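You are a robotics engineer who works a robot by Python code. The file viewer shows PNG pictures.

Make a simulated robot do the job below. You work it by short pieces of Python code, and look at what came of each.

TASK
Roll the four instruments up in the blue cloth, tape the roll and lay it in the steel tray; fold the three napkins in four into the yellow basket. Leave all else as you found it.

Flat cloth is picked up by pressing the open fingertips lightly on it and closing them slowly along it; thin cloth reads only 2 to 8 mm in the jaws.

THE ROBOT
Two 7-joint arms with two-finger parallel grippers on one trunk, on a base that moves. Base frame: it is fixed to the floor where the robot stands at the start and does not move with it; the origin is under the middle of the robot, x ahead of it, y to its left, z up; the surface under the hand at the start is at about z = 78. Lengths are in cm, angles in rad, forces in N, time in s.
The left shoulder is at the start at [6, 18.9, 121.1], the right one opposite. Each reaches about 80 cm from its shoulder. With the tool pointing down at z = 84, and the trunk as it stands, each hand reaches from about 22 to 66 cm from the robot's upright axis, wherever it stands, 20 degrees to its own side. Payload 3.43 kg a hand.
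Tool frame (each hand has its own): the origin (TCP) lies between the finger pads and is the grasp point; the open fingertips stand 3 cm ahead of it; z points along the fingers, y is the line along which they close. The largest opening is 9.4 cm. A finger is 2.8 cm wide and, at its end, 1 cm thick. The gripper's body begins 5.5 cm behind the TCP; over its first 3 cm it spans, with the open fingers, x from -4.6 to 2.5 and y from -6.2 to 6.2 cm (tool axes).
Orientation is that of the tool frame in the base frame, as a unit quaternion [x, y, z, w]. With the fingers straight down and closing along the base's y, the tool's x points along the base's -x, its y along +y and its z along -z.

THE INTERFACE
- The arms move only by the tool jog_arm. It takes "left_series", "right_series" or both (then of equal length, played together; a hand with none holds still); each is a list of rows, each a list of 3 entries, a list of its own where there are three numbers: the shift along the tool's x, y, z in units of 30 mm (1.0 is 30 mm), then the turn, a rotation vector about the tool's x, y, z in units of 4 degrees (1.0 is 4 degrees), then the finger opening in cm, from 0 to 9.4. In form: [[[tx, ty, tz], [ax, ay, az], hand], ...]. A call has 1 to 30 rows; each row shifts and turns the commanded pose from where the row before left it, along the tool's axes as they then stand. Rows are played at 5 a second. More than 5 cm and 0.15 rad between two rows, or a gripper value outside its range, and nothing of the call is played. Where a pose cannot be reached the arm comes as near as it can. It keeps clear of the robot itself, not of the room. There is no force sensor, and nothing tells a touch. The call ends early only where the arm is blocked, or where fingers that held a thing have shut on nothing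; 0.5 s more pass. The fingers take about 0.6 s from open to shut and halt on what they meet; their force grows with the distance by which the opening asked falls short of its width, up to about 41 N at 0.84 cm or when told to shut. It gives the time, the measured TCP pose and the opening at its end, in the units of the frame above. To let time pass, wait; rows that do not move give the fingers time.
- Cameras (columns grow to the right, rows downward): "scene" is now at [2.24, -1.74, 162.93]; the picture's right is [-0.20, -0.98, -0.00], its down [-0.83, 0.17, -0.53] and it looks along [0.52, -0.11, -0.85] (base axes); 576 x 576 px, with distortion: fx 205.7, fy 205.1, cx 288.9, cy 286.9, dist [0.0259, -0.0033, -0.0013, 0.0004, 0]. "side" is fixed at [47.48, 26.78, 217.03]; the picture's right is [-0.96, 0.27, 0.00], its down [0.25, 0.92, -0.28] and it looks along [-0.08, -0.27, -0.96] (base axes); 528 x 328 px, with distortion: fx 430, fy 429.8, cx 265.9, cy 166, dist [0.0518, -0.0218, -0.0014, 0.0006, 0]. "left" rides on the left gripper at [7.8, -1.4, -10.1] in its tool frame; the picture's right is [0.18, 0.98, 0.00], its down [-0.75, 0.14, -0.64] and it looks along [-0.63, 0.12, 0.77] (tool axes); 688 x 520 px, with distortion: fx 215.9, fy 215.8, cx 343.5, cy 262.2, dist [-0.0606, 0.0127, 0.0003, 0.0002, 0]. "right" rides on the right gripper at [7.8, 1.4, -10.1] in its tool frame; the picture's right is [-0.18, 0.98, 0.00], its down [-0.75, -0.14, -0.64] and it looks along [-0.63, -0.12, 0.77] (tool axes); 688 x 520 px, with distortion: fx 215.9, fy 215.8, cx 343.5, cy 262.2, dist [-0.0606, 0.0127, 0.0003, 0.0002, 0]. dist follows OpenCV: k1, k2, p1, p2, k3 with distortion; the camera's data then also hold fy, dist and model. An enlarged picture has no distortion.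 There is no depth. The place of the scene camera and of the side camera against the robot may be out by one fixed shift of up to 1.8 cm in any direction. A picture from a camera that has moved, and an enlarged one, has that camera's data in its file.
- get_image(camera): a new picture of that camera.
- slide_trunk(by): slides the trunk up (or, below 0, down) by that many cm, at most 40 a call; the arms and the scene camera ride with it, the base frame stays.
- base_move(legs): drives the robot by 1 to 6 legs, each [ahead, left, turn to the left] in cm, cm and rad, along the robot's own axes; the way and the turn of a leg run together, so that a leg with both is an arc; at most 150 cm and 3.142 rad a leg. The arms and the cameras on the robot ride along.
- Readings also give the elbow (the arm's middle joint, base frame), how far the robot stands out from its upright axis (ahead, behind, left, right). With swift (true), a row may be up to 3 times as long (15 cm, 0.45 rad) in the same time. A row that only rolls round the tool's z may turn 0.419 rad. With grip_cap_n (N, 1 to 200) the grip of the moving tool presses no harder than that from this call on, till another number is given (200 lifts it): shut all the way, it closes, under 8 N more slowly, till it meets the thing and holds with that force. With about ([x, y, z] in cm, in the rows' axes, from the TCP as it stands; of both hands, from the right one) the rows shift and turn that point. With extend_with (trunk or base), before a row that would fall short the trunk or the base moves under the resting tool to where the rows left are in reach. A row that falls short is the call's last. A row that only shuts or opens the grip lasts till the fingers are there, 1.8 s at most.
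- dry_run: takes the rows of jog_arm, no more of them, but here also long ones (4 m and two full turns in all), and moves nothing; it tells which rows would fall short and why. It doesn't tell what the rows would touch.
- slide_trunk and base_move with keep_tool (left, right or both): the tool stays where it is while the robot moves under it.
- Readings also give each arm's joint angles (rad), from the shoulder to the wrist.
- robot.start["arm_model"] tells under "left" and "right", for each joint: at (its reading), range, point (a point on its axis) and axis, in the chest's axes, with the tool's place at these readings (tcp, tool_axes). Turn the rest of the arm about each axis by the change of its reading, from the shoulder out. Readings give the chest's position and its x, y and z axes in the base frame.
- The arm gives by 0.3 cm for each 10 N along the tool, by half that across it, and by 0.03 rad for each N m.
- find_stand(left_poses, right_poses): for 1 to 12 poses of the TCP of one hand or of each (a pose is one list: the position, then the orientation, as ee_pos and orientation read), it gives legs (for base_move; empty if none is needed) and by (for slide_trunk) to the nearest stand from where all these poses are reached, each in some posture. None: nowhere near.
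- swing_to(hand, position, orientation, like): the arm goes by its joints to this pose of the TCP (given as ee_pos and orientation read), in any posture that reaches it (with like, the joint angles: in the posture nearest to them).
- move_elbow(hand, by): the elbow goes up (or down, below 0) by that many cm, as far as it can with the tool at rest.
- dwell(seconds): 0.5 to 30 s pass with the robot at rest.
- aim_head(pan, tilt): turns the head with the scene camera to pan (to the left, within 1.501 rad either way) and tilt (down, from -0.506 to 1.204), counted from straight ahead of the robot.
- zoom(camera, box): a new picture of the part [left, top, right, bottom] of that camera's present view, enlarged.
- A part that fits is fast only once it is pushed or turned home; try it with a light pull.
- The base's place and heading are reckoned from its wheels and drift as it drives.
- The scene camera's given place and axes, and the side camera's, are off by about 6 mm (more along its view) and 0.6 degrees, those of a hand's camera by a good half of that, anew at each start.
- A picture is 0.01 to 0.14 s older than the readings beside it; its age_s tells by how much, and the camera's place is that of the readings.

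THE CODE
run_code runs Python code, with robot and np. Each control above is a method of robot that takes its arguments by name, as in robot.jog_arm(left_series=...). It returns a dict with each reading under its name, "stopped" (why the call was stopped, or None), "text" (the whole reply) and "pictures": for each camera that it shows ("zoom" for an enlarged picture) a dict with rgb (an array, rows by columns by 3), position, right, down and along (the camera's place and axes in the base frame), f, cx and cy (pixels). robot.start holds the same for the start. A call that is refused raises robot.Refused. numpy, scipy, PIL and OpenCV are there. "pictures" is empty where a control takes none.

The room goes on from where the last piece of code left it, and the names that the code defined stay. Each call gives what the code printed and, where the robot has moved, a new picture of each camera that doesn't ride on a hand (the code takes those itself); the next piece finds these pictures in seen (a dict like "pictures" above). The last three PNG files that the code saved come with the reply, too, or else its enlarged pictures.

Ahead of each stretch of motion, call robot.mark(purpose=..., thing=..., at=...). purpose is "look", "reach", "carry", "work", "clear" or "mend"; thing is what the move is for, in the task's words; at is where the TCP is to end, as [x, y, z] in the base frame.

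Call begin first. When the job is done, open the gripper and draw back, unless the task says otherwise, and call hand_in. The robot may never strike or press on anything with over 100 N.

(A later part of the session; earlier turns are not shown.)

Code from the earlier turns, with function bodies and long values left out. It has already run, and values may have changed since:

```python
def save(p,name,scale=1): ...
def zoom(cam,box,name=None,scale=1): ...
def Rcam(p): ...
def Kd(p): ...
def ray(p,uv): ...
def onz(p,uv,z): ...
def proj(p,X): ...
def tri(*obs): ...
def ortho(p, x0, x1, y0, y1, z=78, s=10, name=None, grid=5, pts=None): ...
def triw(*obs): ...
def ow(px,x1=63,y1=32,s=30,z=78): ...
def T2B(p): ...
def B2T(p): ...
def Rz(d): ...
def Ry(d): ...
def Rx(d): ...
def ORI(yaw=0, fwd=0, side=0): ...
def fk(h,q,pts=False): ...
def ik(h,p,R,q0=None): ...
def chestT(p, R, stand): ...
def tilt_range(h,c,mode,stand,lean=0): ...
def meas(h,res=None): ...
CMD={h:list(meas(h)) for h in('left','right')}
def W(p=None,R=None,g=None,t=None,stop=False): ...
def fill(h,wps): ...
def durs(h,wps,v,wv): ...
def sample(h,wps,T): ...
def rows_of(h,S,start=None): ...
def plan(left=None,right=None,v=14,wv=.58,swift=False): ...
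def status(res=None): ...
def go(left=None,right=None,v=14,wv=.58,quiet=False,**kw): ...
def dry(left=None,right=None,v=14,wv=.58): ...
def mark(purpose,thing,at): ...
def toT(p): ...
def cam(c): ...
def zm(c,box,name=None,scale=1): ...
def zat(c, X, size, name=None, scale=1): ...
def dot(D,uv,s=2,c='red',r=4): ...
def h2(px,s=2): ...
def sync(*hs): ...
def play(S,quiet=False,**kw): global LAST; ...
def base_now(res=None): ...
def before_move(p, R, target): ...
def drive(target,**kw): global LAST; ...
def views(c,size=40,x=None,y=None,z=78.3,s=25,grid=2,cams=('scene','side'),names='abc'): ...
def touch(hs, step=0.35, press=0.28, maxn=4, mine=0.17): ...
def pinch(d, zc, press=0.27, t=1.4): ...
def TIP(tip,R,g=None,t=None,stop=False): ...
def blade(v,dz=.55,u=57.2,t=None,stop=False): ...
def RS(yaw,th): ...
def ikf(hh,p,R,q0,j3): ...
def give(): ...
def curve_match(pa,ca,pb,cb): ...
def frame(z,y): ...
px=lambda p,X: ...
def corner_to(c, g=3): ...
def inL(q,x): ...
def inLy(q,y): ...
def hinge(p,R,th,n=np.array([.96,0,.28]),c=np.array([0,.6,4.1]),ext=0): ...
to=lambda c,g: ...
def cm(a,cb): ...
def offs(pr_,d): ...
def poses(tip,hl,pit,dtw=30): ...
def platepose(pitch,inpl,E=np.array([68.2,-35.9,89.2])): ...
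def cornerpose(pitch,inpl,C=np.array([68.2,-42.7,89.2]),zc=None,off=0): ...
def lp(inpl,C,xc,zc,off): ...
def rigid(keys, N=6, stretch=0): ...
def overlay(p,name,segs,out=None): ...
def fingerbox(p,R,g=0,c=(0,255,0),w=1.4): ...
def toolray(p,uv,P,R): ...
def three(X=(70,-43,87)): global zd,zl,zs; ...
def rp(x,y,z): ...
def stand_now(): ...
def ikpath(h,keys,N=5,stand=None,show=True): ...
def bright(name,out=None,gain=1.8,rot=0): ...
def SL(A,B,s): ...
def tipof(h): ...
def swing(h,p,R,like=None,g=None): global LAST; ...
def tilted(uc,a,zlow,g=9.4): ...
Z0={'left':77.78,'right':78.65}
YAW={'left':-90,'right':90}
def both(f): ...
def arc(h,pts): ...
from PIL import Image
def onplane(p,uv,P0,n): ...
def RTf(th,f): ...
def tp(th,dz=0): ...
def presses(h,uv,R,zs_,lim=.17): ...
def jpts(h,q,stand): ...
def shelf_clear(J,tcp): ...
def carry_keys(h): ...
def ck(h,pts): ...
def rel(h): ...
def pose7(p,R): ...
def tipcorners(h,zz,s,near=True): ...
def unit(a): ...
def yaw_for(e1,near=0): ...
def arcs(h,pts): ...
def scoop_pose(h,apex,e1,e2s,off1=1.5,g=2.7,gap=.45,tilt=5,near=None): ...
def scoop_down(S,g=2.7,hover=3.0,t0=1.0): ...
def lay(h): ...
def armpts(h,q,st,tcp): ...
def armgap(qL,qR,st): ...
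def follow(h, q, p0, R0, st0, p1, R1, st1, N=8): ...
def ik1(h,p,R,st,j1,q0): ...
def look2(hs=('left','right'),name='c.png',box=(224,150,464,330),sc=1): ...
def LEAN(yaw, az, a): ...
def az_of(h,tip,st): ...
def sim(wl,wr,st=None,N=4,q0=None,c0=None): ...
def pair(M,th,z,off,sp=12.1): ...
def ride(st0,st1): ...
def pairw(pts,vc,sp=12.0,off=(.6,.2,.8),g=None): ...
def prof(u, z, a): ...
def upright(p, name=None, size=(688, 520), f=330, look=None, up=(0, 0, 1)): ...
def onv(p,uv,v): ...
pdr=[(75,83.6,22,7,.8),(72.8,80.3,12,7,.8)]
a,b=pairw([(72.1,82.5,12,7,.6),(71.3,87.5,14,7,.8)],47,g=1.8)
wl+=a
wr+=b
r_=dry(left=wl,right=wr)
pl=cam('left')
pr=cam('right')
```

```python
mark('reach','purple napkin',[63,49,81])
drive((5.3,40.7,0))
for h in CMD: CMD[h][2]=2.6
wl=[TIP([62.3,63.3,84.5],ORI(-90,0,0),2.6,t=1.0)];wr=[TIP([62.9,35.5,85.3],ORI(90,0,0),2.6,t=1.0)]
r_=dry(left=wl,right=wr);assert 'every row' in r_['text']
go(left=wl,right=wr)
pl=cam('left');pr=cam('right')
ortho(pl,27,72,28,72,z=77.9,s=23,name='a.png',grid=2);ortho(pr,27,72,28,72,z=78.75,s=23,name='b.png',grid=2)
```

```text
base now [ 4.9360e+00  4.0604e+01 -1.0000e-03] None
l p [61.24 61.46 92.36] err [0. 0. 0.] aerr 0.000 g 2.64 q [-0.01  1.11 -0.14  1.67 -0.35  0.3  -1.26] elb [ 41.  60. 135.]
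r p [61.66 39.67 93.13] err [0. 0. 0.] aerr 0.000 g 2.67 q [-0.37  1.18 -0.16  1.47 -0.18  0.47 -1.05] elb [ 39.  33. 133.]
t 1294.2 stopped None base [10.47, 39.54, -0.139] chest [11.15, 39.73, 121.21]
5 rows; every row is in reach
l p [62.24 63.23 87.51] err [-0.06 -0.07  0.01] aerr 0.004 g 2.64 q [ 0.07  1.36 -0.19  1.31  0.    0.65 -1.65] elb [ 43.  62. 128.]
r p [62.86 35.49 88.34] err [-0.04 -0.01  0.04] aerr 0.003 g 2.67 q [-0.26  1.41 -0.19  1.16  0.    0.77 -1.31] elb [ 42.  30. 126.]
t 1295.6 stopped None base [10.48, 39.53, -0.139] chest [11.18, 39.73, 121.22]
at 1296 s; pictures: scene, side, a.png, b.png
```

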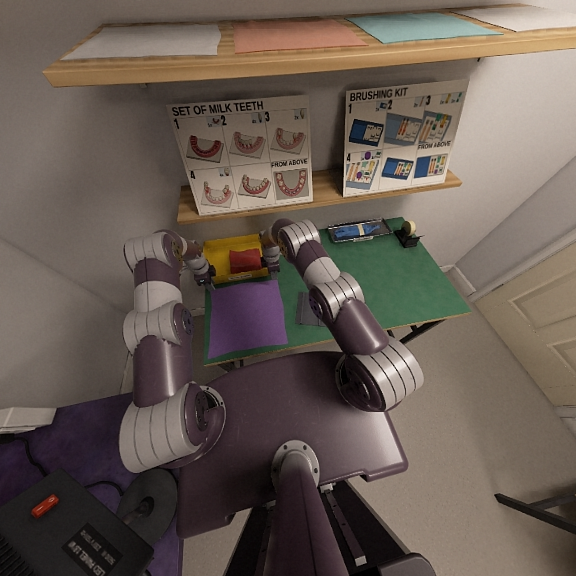

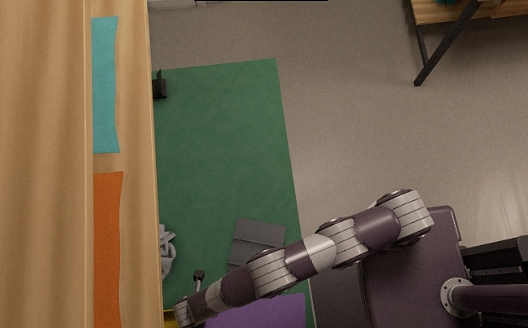

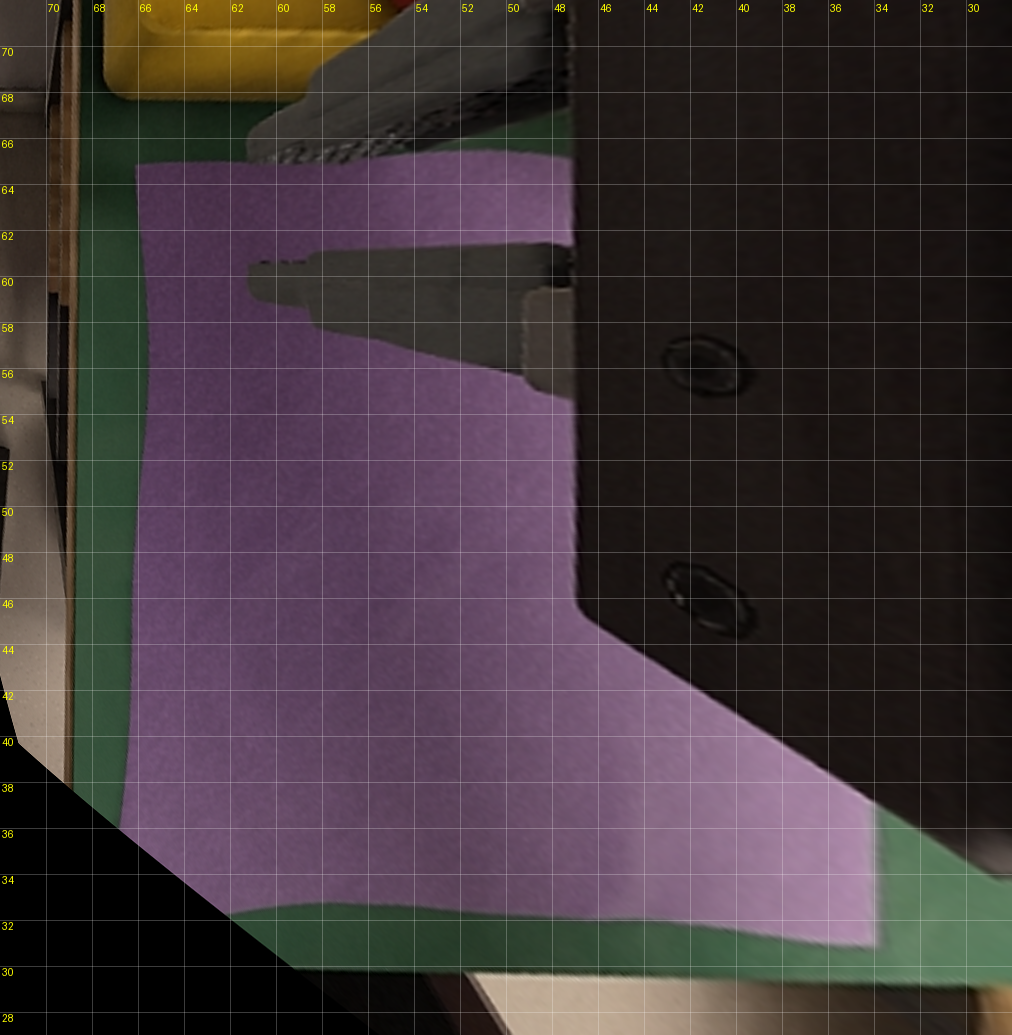

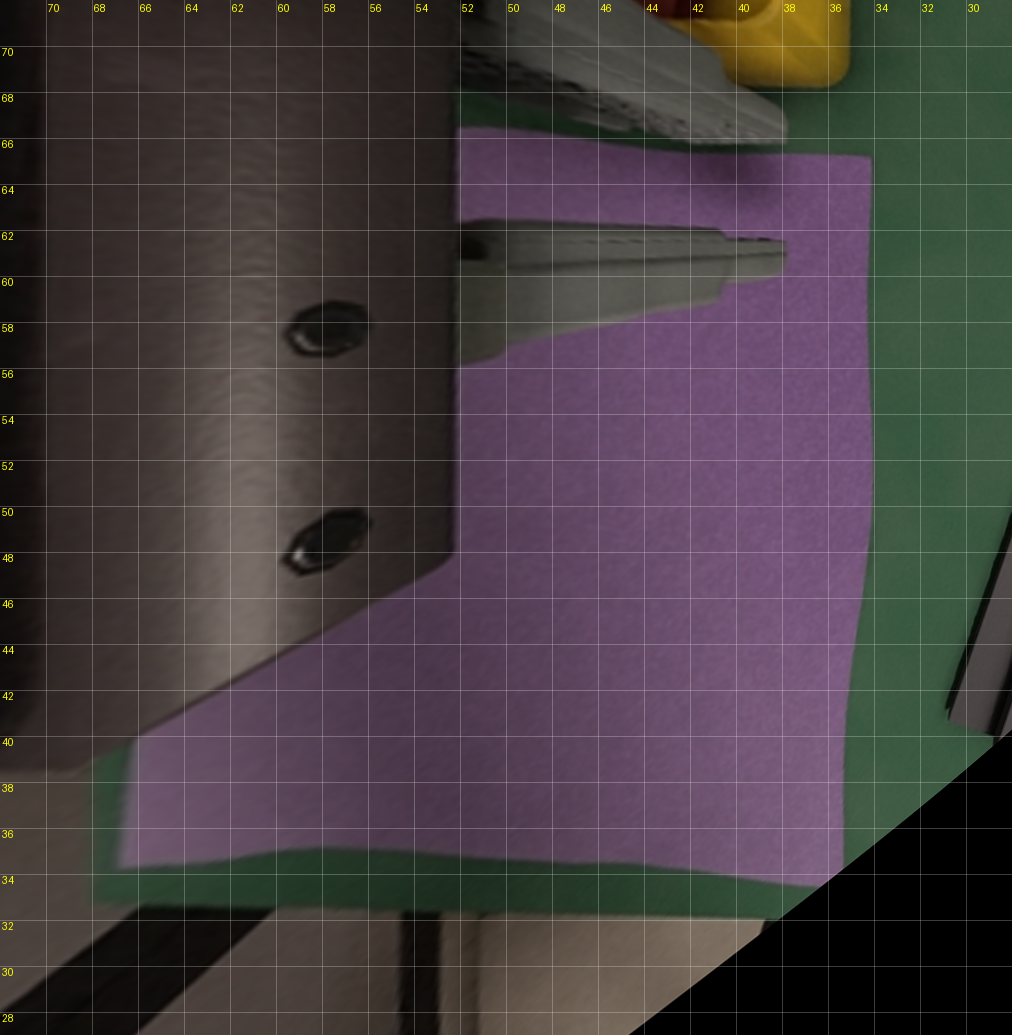

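```python
V={'left':64.6,'right':35.7};DU={'left':0,'right':.45}
down=lambda h:[TIP([62.9+DU[h],V[h],Z0[h]+2.2],ORI(YAW[h]),2.6,t=.8),TIP([62.9+DU[h],V[h],Z0[h]+.3],ORI(YAW[h]),t=.8),W(t=.2)]
foldp=[(60.6,3,0,2,.8),(57.5,7.5,0,7,.6),(53,10.5,2,11,.6),(48,11,6,11,.6),(43,9,8,11,.6),(39.6,5.5,8,11,.6)]
wl=down('left')+arcs('left',foldp+[(37.5,1,5,11,.6)]);wr=down('right')+arcs('right',foldp+[(37.5,1,5,11,.6)])
sim(wl,wr);r_=dry(left=wl,right=wr)
```

```text
L [ 0.1   1.55 -0.21  1.09 -0.    0.71 -1.67] 0.0 R [-0.26  1.61 -0.21  0.91  0.    0.83 -1.31] 0.0 gap 19.7 shelf [np.float64(12.3), np.float64(11.5)]
L [ 0.1   1.61 -0.21  1.03 -0.    0.71 -1.67] 0.0 R [-0.26  1.68 -0.22  0.84  0.    0.84 -1.31] 0.0 gap 19.7 shelf [np.float64(13.3), np.float64(12.4)]
L [ 0.1   1.61 -0.21  1.03 -0.    0.71 -1.67] 0.0 R [-0.26  1.68 -0.22  0.84  0.    0.84 -1.31] 0.0 gap 19.7 shelf [np.float64(13.3), np.float64(12.4)]
L [ 0.09  1.44 -0.17  1.27 -0.06  0.6  -1.6 ] 0.0 R [-0.29  1.49 -0.17  1.11 -0.05  0.73 -1.25] 0.0 gap 18.1 shelf [np.float64(14.0), np.float64(13.3)]
L [ 0.05  1.23 -0.13  1.53 -0.25  0.51 -1.4 ] 0.0 R [-0.34  1.29 -0.14  1.35 -0.18  0.69 -1.09] 0.0 gap 14.0 shelf [np.float64(16.1), np.float64(15.6)]
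L [ 0.02  1.03 -0.05  1.81 -0.55  0.37 -1.07] 0.0 R [-0.42  1.1  -0.08  1.61 -0.34  0.59 -0.87] 0.0 gap 10.8 shelf [np.float64(21.3), np.float64(20.9)]
L [ 0.02  0.73  0.34  1.88 -1.17  0.21 -0.45] 0.0 R [-0.48  0.94  0.02  1.86 -0.61  0.39 -0.53] 0.0 gap 10.8 shelf [np.float64(27.7), np.float64(27.1)]
L [ 0.02  0.34  1.04  1.61 -1.55  0.19 -0.07] 0.0 R [-0.56  0.8   0.28  1.9  -1.05  0.27  0.01] 0.0 gap 10.9 shelf [np.float64(33.5), np.float64(32.9)]
L [ 0.03  0.2   1.42  1.4  -1.7   0.19  0.08] 0.0 R [-0.62  0.72  0.61  1.75 -1.33  0.24  0.35] 0.0 gap 10.3 shelf [np.float64(37.4), np.float64(36.8)]
L [ 0.03  0.33  1.52  1.23 -1.72  0.19  0.11] 0.0 R [-0.63  0.82  0.69  1.63 -1.36  0.21  0.41] 0.0 gap 9.6 shelf [np.float64(38.9), np.float64(38.2)]
31 rows; every row is in reach
at 1296 s; pictures: scene, side
```

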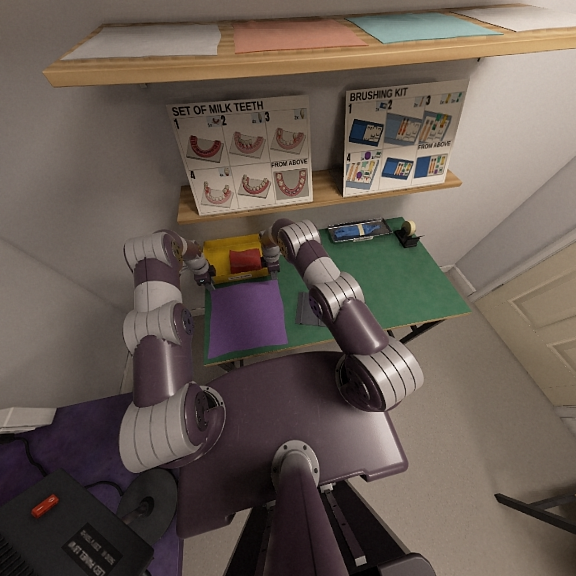

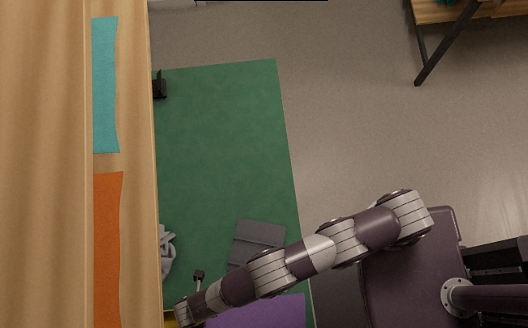

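```python
go(**both(down),quiet=True)
zc=touch(['left','right'],step=.25,maxn=5)
look2(name='a.png')
pinch({'left':[-1.2,0],'right':[-1.2,0]},zc,press=.25,t=1.4)
look2(name='b.png')
```

```text
touch {'left': 80.73, 'right': 81.83} {'left': 0.4, 'right': 0.38}
l p [61.86 64.6  80.73] err [ 0.16 -0.    0.25] aerr 0.005 g 0.0 q [ 0.1   1.53 -0.16  1.15  0.01  0.61 -1.68] elb [ 43.  63. 122.]
r p [62.25 35.71 81.85] err [0.1  0.01 0.27] aerr 0.006 g 0.79 q [-0.26  1.56 -0.16  1.03 -0.    0.7  -1.3 ] elb [ 42.  30. 121.]
t 1303.4 stopped None base [10.49, 39.53, -0.139] chest [11.15, 39.7, 121.22]
at 1303 s; pictures: scene, side, a.png, b.png
```

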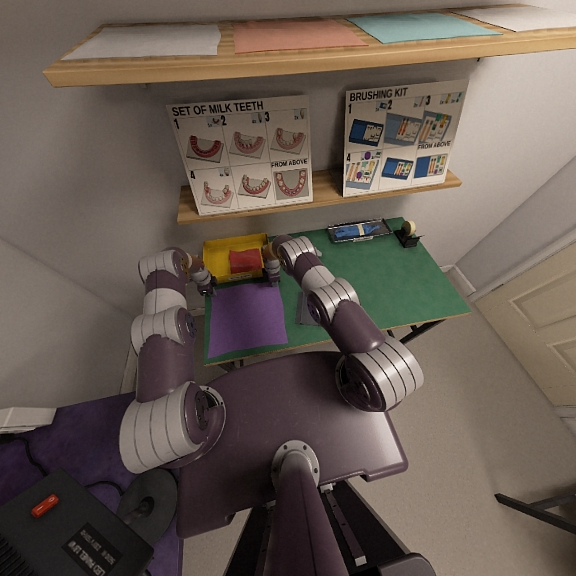

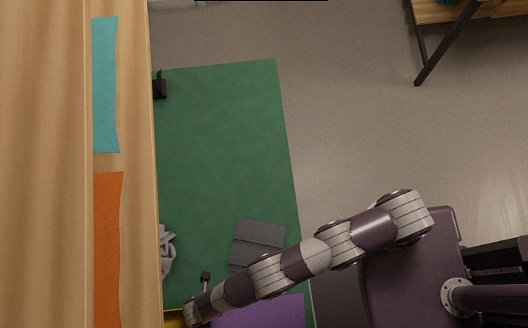

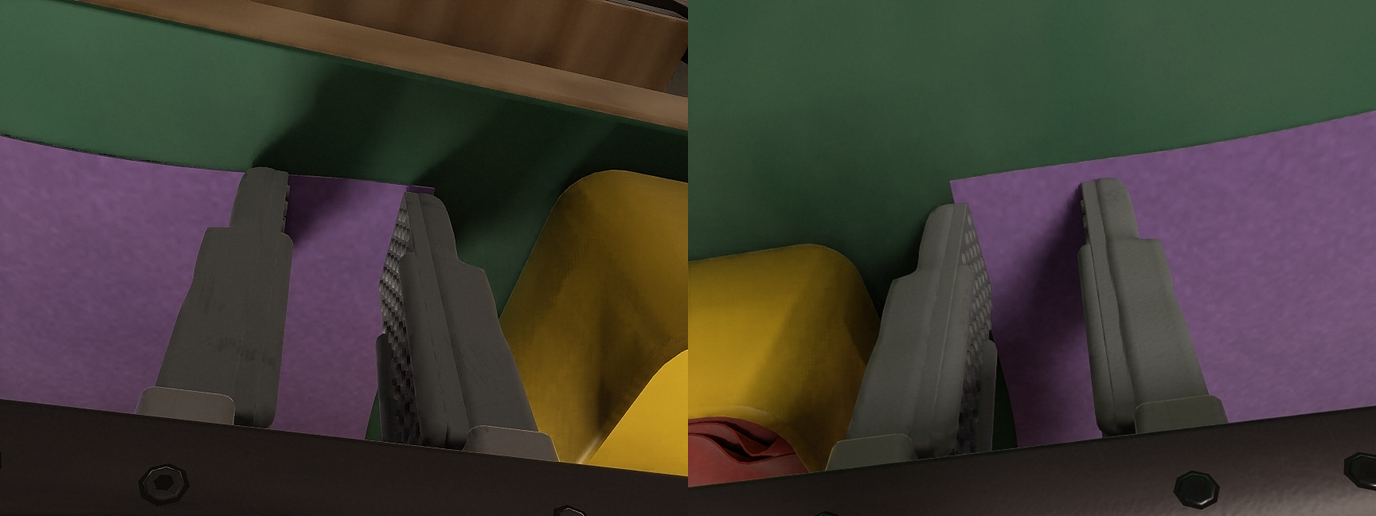

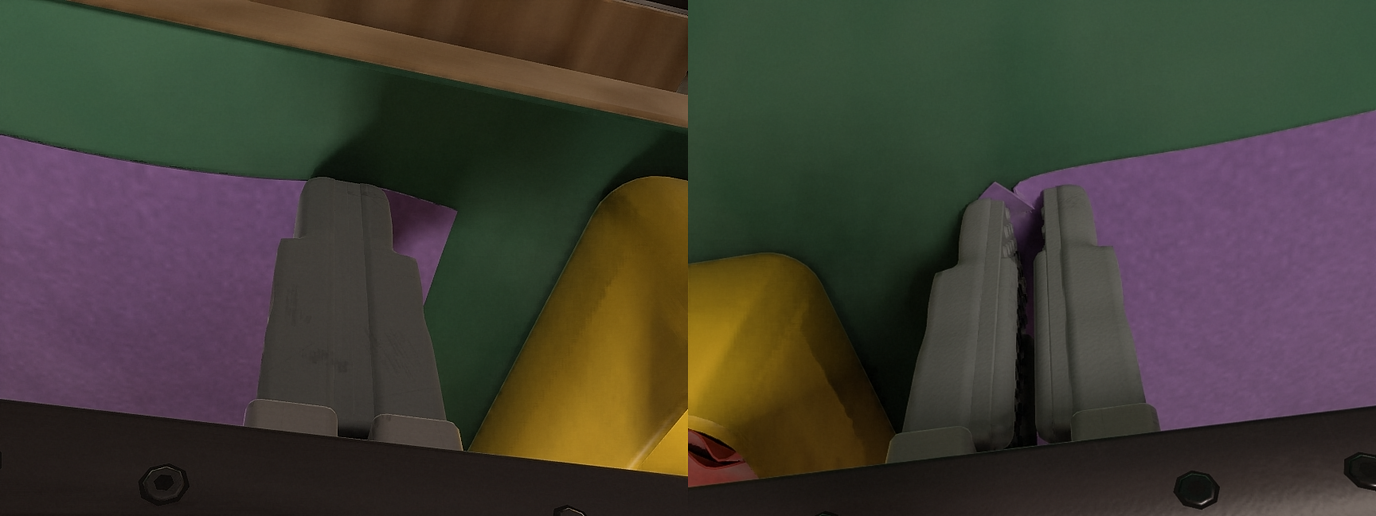

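```python
robot.dwell(seconds=.5) if False else None
a=zat('right',[62.3,35.3,79.3],5,'a.png')
pl=cam('left');pr=cam('right')
Image.fromarray(np.hstack([np.array(ortho(pl,54,70,54,70,z=77.8,s=40,grid=1)),np.array(ortho(pr,54,70,30,46,z=78.85,s=40,grid=1))])).save('b.png')
zat('scene',[63,49,79],42,'c.png');
```

```text
at 1303 s; pictures: a.png, b.png, c.png
```

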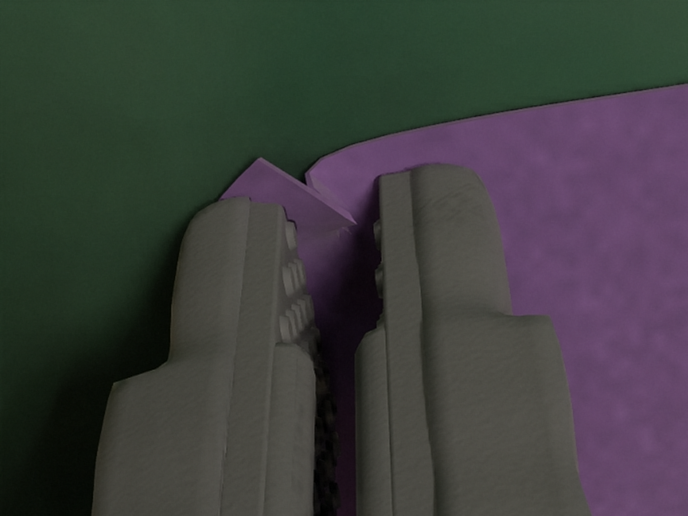

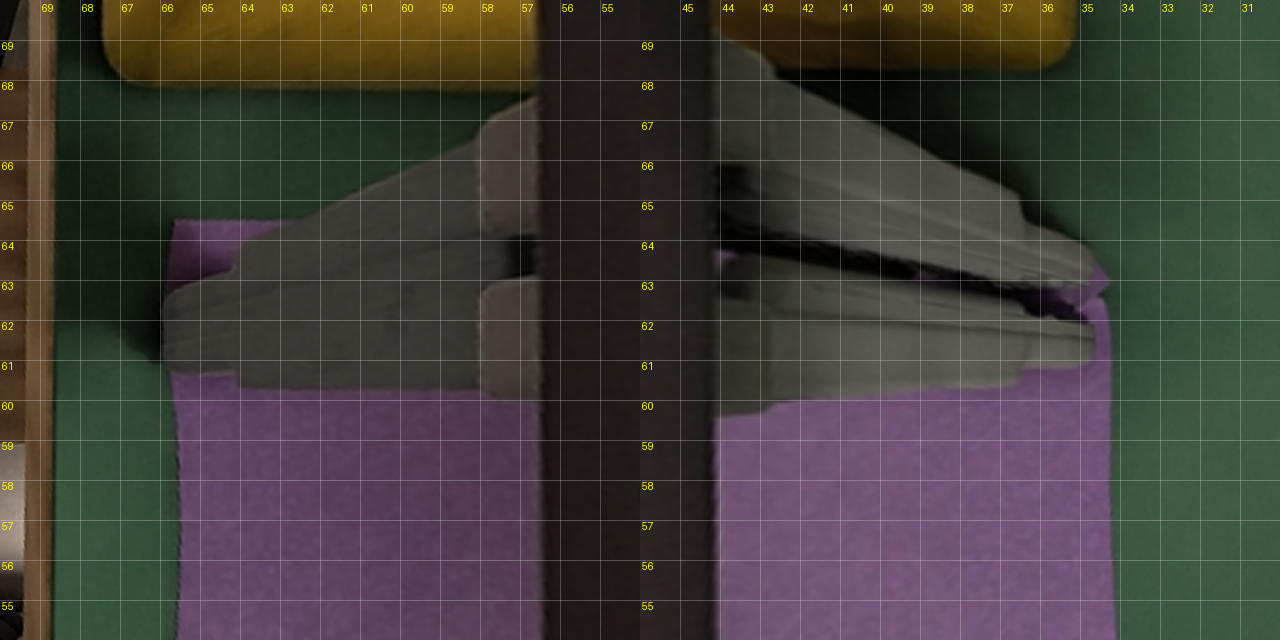

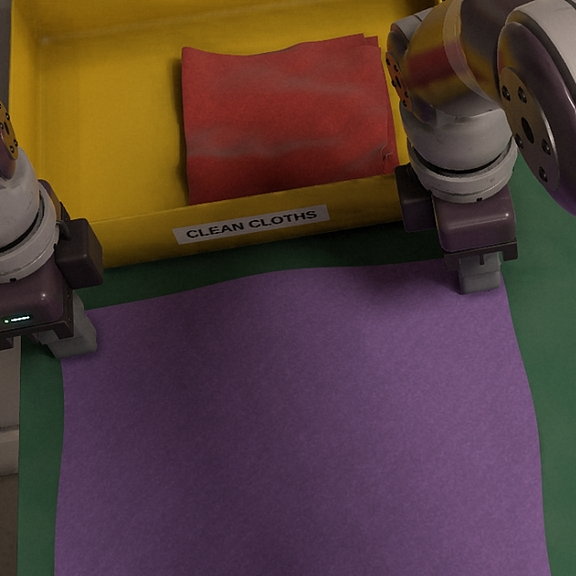

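```python
mark('mend','purple napkin',[61.5,64.5,81])
V={'left':64.35,'right':35.6};DU={'left':0,'right':.65}
w=both(lambda h:[W(CMD[h][0]+[0,0,.7],None,1.4,t=.4),TIP([61.5+DU[h],V[h],Z0[h]+1.2],ORI(YAW[h]),5.0,t=.8)])
r_=dry(**w);assert 'every row' in r_['text'];go(**w)
pl=cam('left');pr=cam('right')
Image.fromarray(np.hstack([np.array(ortho(pl,54,70,54,70,z=77.8,s=40,grid=1)),np.array(ortho(pr,54,70,30,46,z=78.85,s=40,grid=1))])).save('b.png')
```

```text
6 rows; every row is in reach
l p [61.45 64.32 82.01] err [-0.05 -0.03  0.03] aerr 0.003 g 4.98 q [ 0.09  1.48 -0.14  1.22 -0.    0.59 -1.66] elb [ 43.  63. 123.]
r p [62.07 35.67 82.86] err [-0.08  0.07  0.01] aerr 0.005 g 5.02 q [-0.26  1.52 -0.15  1.06  0.    0.71 -1.31] elb [ 42.  30. 122.]
t 1305.0 stopped None base [10.48, 39.53, -0.139] chest [11.16, 39.71, 121.21]
at 1305 s; pictures: scene, side, b.png
```

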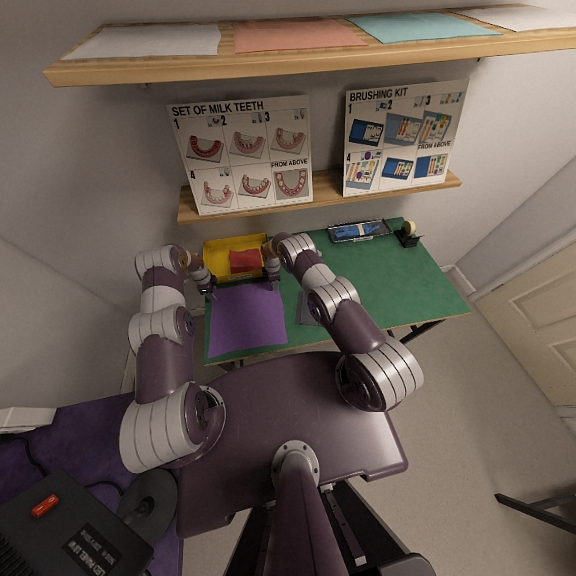

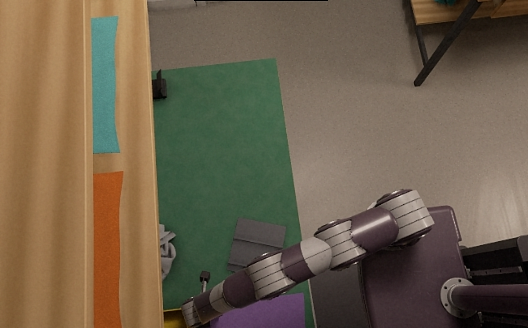

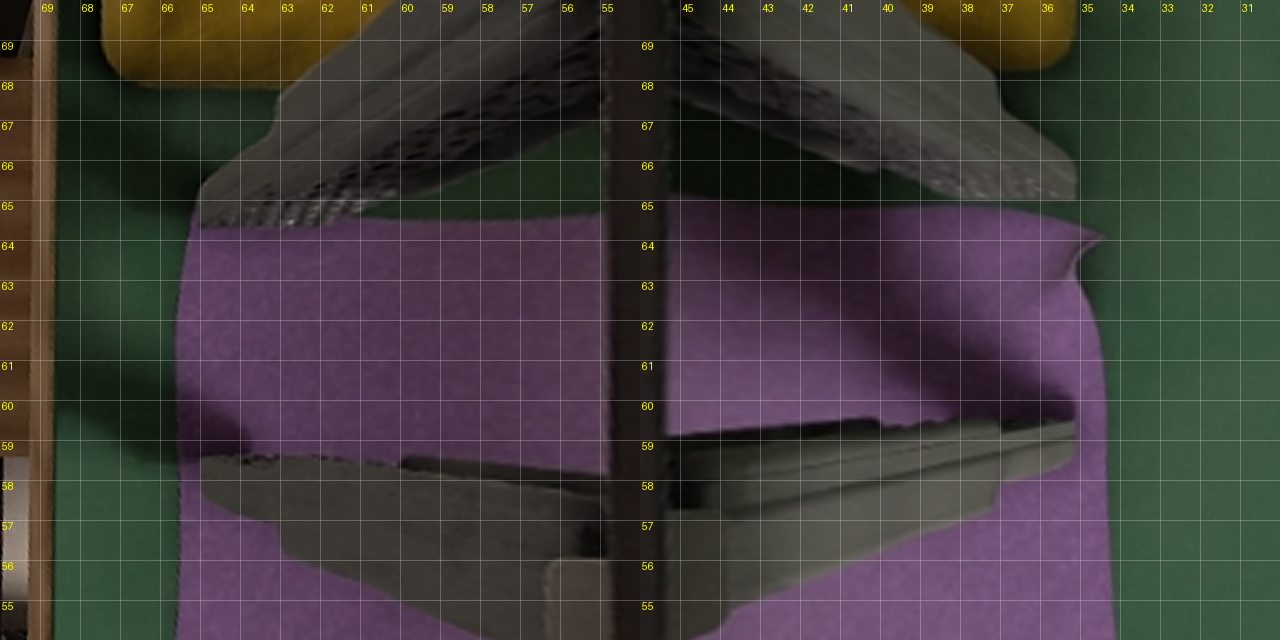

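```python
a=zat('left',[62.8,65,78.3],8);b=zat('right',[63.3,35,79.2],8)
Image.fromarray(np.hstack([a['rgb'],b['rgb']])).save('a.png')
```

```text
at 1305 s; pictures: a.png
```

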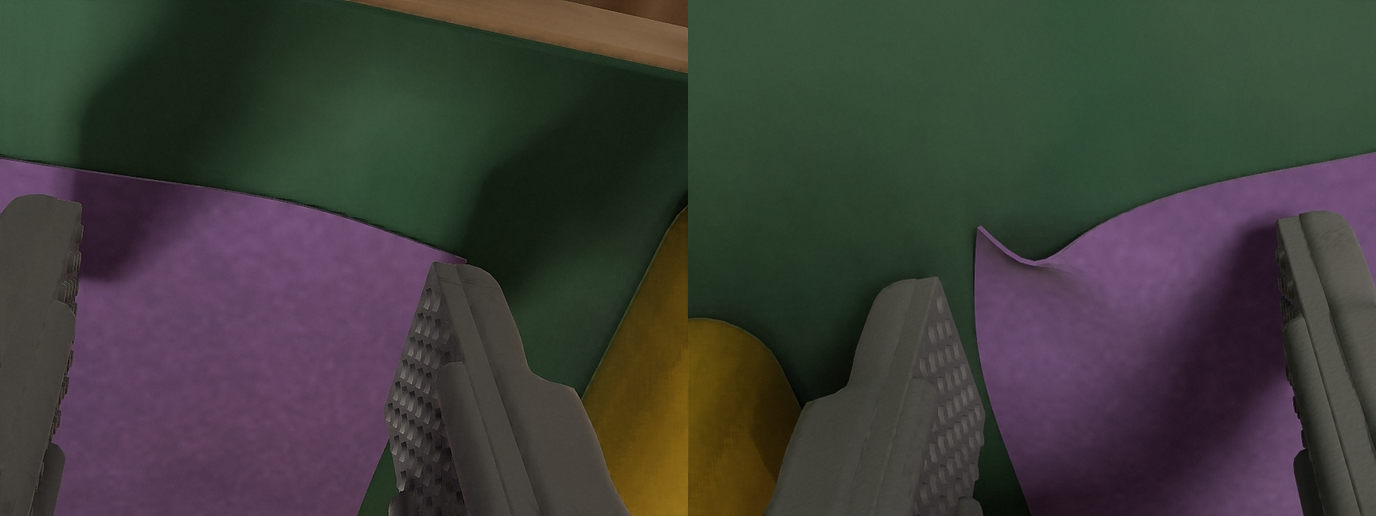

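```python
DU={'left':0,'right':.25}
w=both(lambda h:[TIP([61.35+DU[h],V[h],Z0[h]+(.0 if h=='left' else .2)],ORI(YAW[h]),5.0,t=.6),W(t=.2)])
go(**w,quiet=True)
zc=touch(['left','right'],step=.17,maxn=4,mine=.12)
pinch({'left':[-2.3,0],'right':[-2.3,0]},zc,press=.2,t=2.2)
look2(name='b.png')
```

```text
touch {'left': 80.78, 'right': 81.82} {'left': 0.17, 'right': 0.14}
l p [59.11 64.33 80.78] err [ 0.06 -0.02  0.2 ] aerr 0.007 g 0.0 q [ 0.1   1.43 -0.09  1.32  0.    0.48 -1.67] elb [ 43.  63. 124.]
r p [59.41 35.62 81.82] err [0.11 0.02 0.2 ] aerr 0.005 g 0.86 q [-0.28  1.44 -0.09  1.21  0.    0.57 -1.29] elb [ 42.  31. 123.]
t 1310.0 stopped None base [10.48, 39.53, -0.139] chest [11.13, 39.72, 121.22]
at 1310 s; pictures: scene, side, b.png
```

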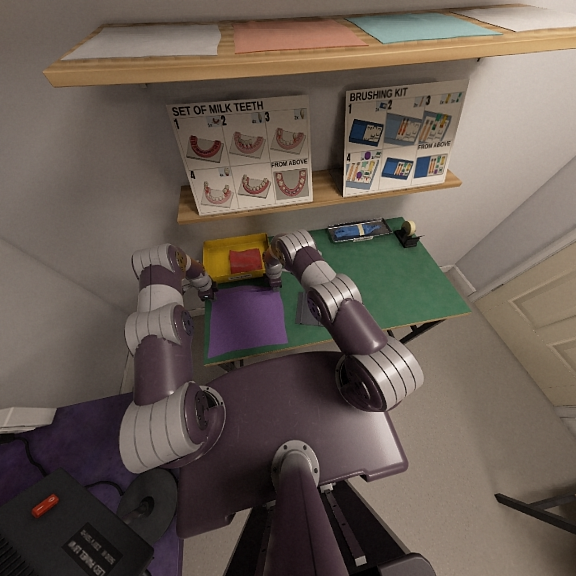

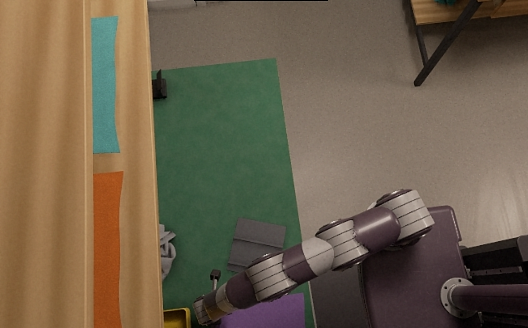

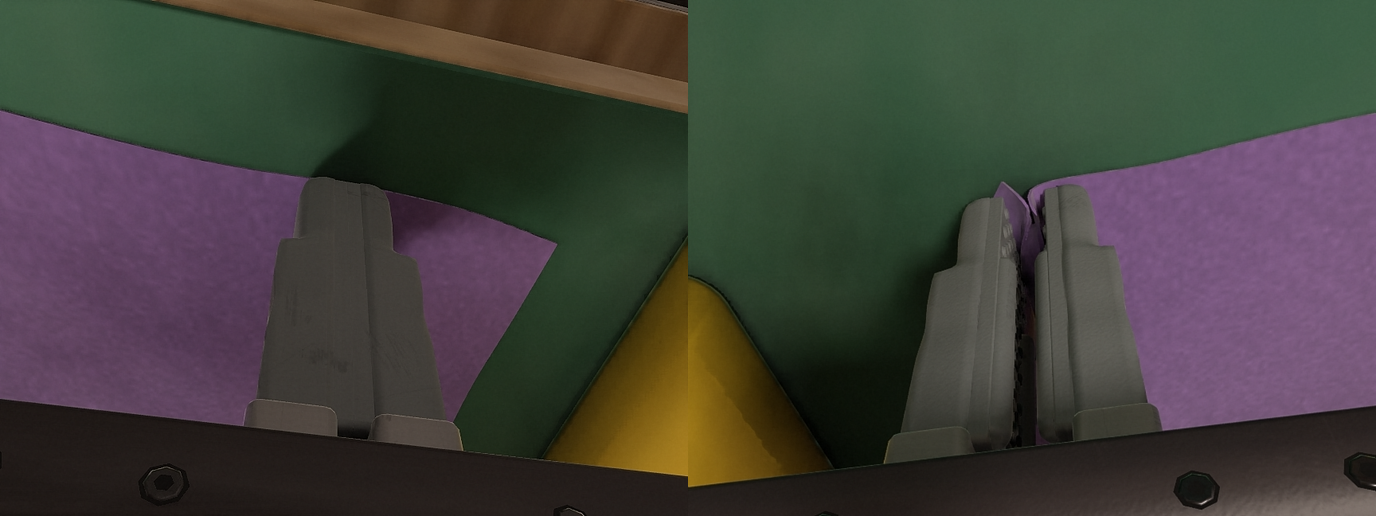

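```python
Rl=ORI(-90,-1.3)
wl=[W(CMD['left'][0]+[.2,0,1.0],None,1.2,t=.4),TIP([61.35,64.3,Z0['left']+1.1],Rl,5.0,t=.8)]
go(left=wl,right=[W(g=0,t=.4),W(t=.8)])
pl=cam('left');pr=cam('right')
Image.fromarray(np.hstack([np.array(ortho(pl,54,70,54,70,z=77.8,s=40,grid=1)),np.array(ortho(pr,54,70,30,46,z=78.85,s=40,grid=1))])).save('b.png')
a=zat('right',[59.4,35.3,79.5],5,'a.png')
```

```text
l p [61.37 64.26 81.9 ] err [-0.05 -0.04  0.02] aerr 0.005 g 5.02 q [ 0.09  1.48 -0.14  1.18 -0.    0.63 -1.66] elb [ 43.  63. 123.]
r p [59.39 35.62 81.82] err [0.09 0.02 0.2 ] aerr 0.006 g 0.86 q [-0.28  1.44 -0.09  1.21  0.    0.57 -1.3 ] elb [ 42.  31. 123.]
t 1311.5 stopped None base [10.48, 39.53, -0.139] chest [11.17, 39.75, 121.22]
at 1312 s; pictures: scene, side, b.png, a.png
```

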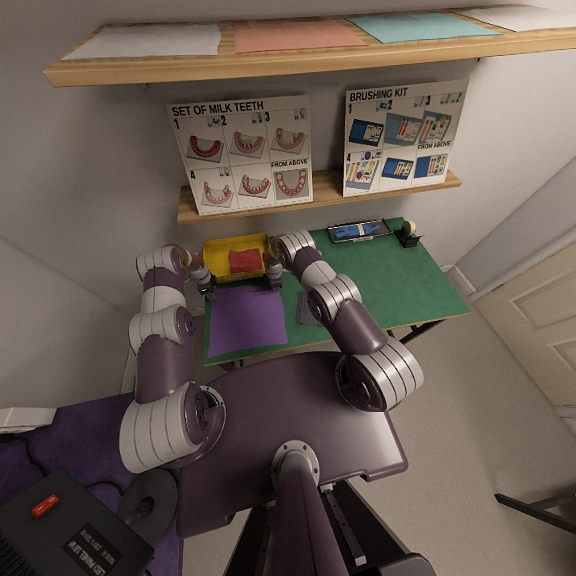

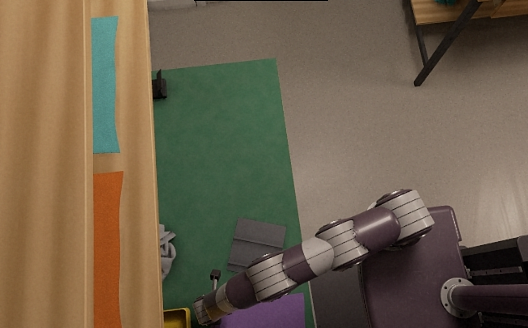

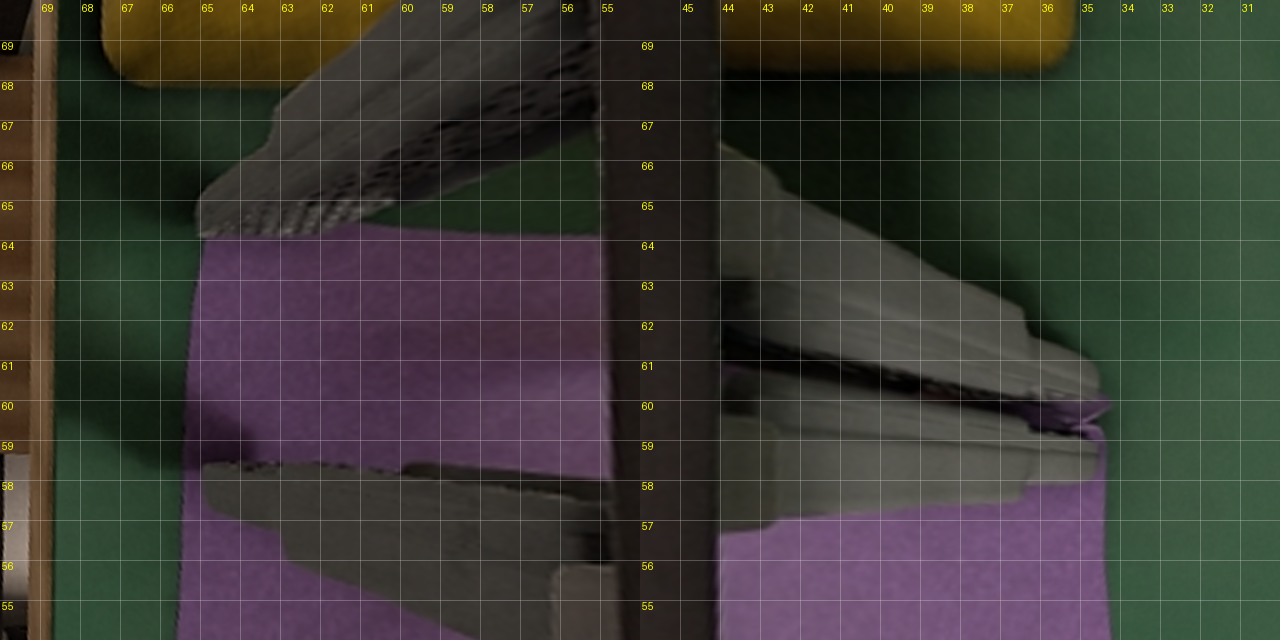

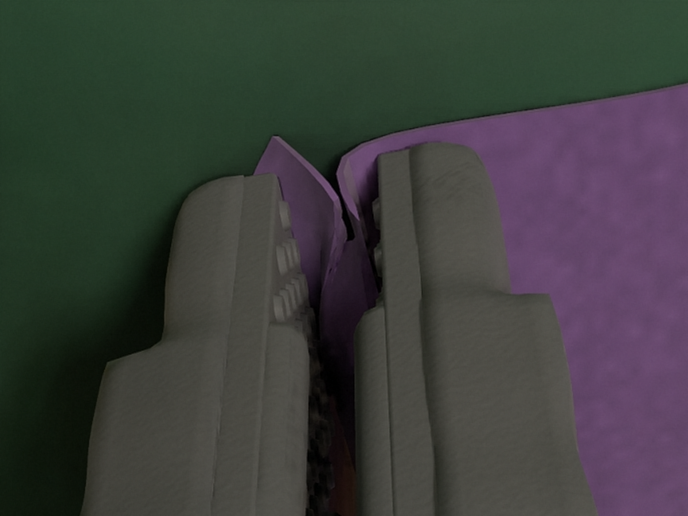

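```python
go(left=[TIP([61.2,64.0,Z0['left']+.05],Rl,5.0,t=.6),W(t=.2)],quiet=True)
zl=touch(['left'],step=.17,maxn=4,mine=.14)
pinch({'left':[-2.1,0]},zl,press=.25,t=2.2)
look2(name='b.png')
```

```text
touch {'left': 80.73} {'left': 0.24}
l p [59.3  63.98 80.77] err [ 0.13 -0.02  0.29] aerr 0.011 g 0.2 q [ 0.09  1.44 -0.09  1.28 -0.01  0.52 -1.65] elb [ 43.  62. 123.]
r p [59.34 35.6  81.8 ] err [0.04 0.   0.18] aerr 0.005 g 0.86 q [-0.28  1.45 -0.09  1.21  0.01  0.57 -1.3 ] elb [ 42.  31. 123.]
t 1317.4 stopped None base [10.48, 39.53, -0.139] chest [11.12, 39.71, 121.21]
at 1317 s; pictures: scene, side, b.png
```

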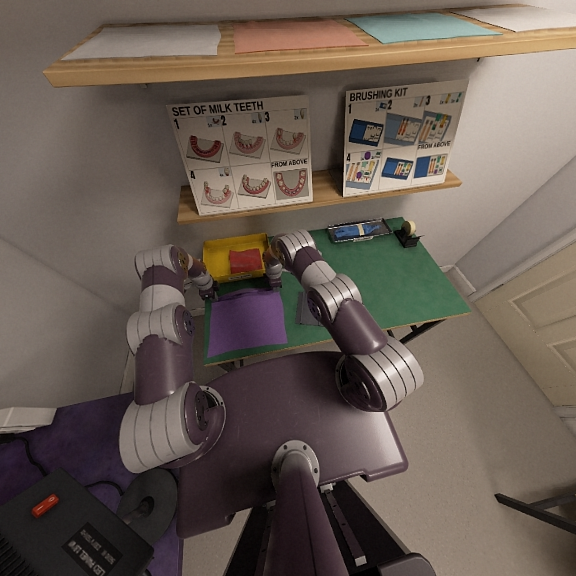

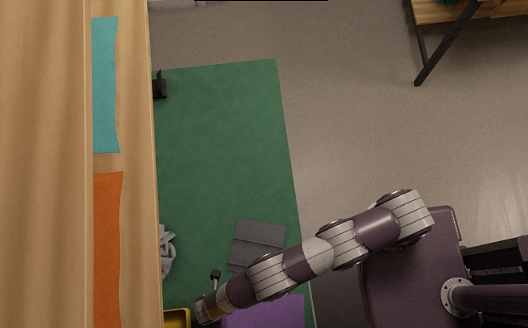

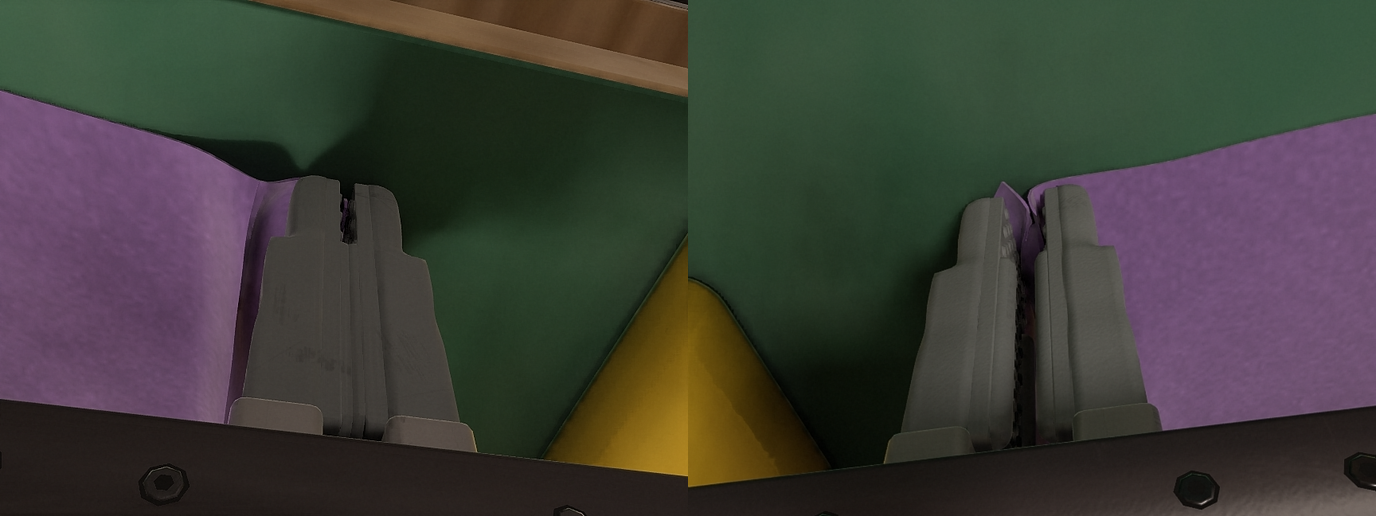

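```python
mark('work','purple napkin',[39,50,82])
V={'left':64.0,'right':35.7};DU={'left':0,'right':.5}
foldp=[(58.6,2.6,0,2,.8),(56.2,6.3,0,7,.6),(52.5,8.8,2,10,.6),(48,9.6,6,11,.6),(44,8,8,11,.6),(41,5,8,11,.6)]
w=both(lambda h:arcs(h,foldp));r_=dry(**w);assert 'every row' in r_['text'];go(**w)
pl=cam('left');pr=cam('right')
Image.fromarray(np.hstack([np.array(ortho(pl,27,55,48,72,z=77.9,s=28,grid=2)),np.array(ortho(pr,27,55,28,52,z=78.85,s=28,grid=2))])).save('b.png')
Image.fromarray(np.hstack([pl['rgb'],pr['rgb']])).save('a.png')
zat('scene',[42,49,80],45,'c.png');
```

```text
19 rows; every row is in reach
l p [40.47 63.38 85.72] err [-0.11 -0.05  0.02] aerr 0.002 g 0.2 q [-0.01  0.31  1.29  1.46 -1.88  0.2   0.3 ] elb [ 32.  60. 132.]
r p [41.   36.29 86.58] err [-0.08  0.02  0.01] aerr 0.004 g 0.86 q [-0.6   0.77  0.53  1.78 -1.37  0.24  0.38] elb [ 34.  37. 133.]
t 1321.8 stopped None base [10.48, 39.53, -0.139] chest [10.99, 39.75, 121.12]
at 1322 s; pictures: scene, side, b.png, a.png, c.png
```

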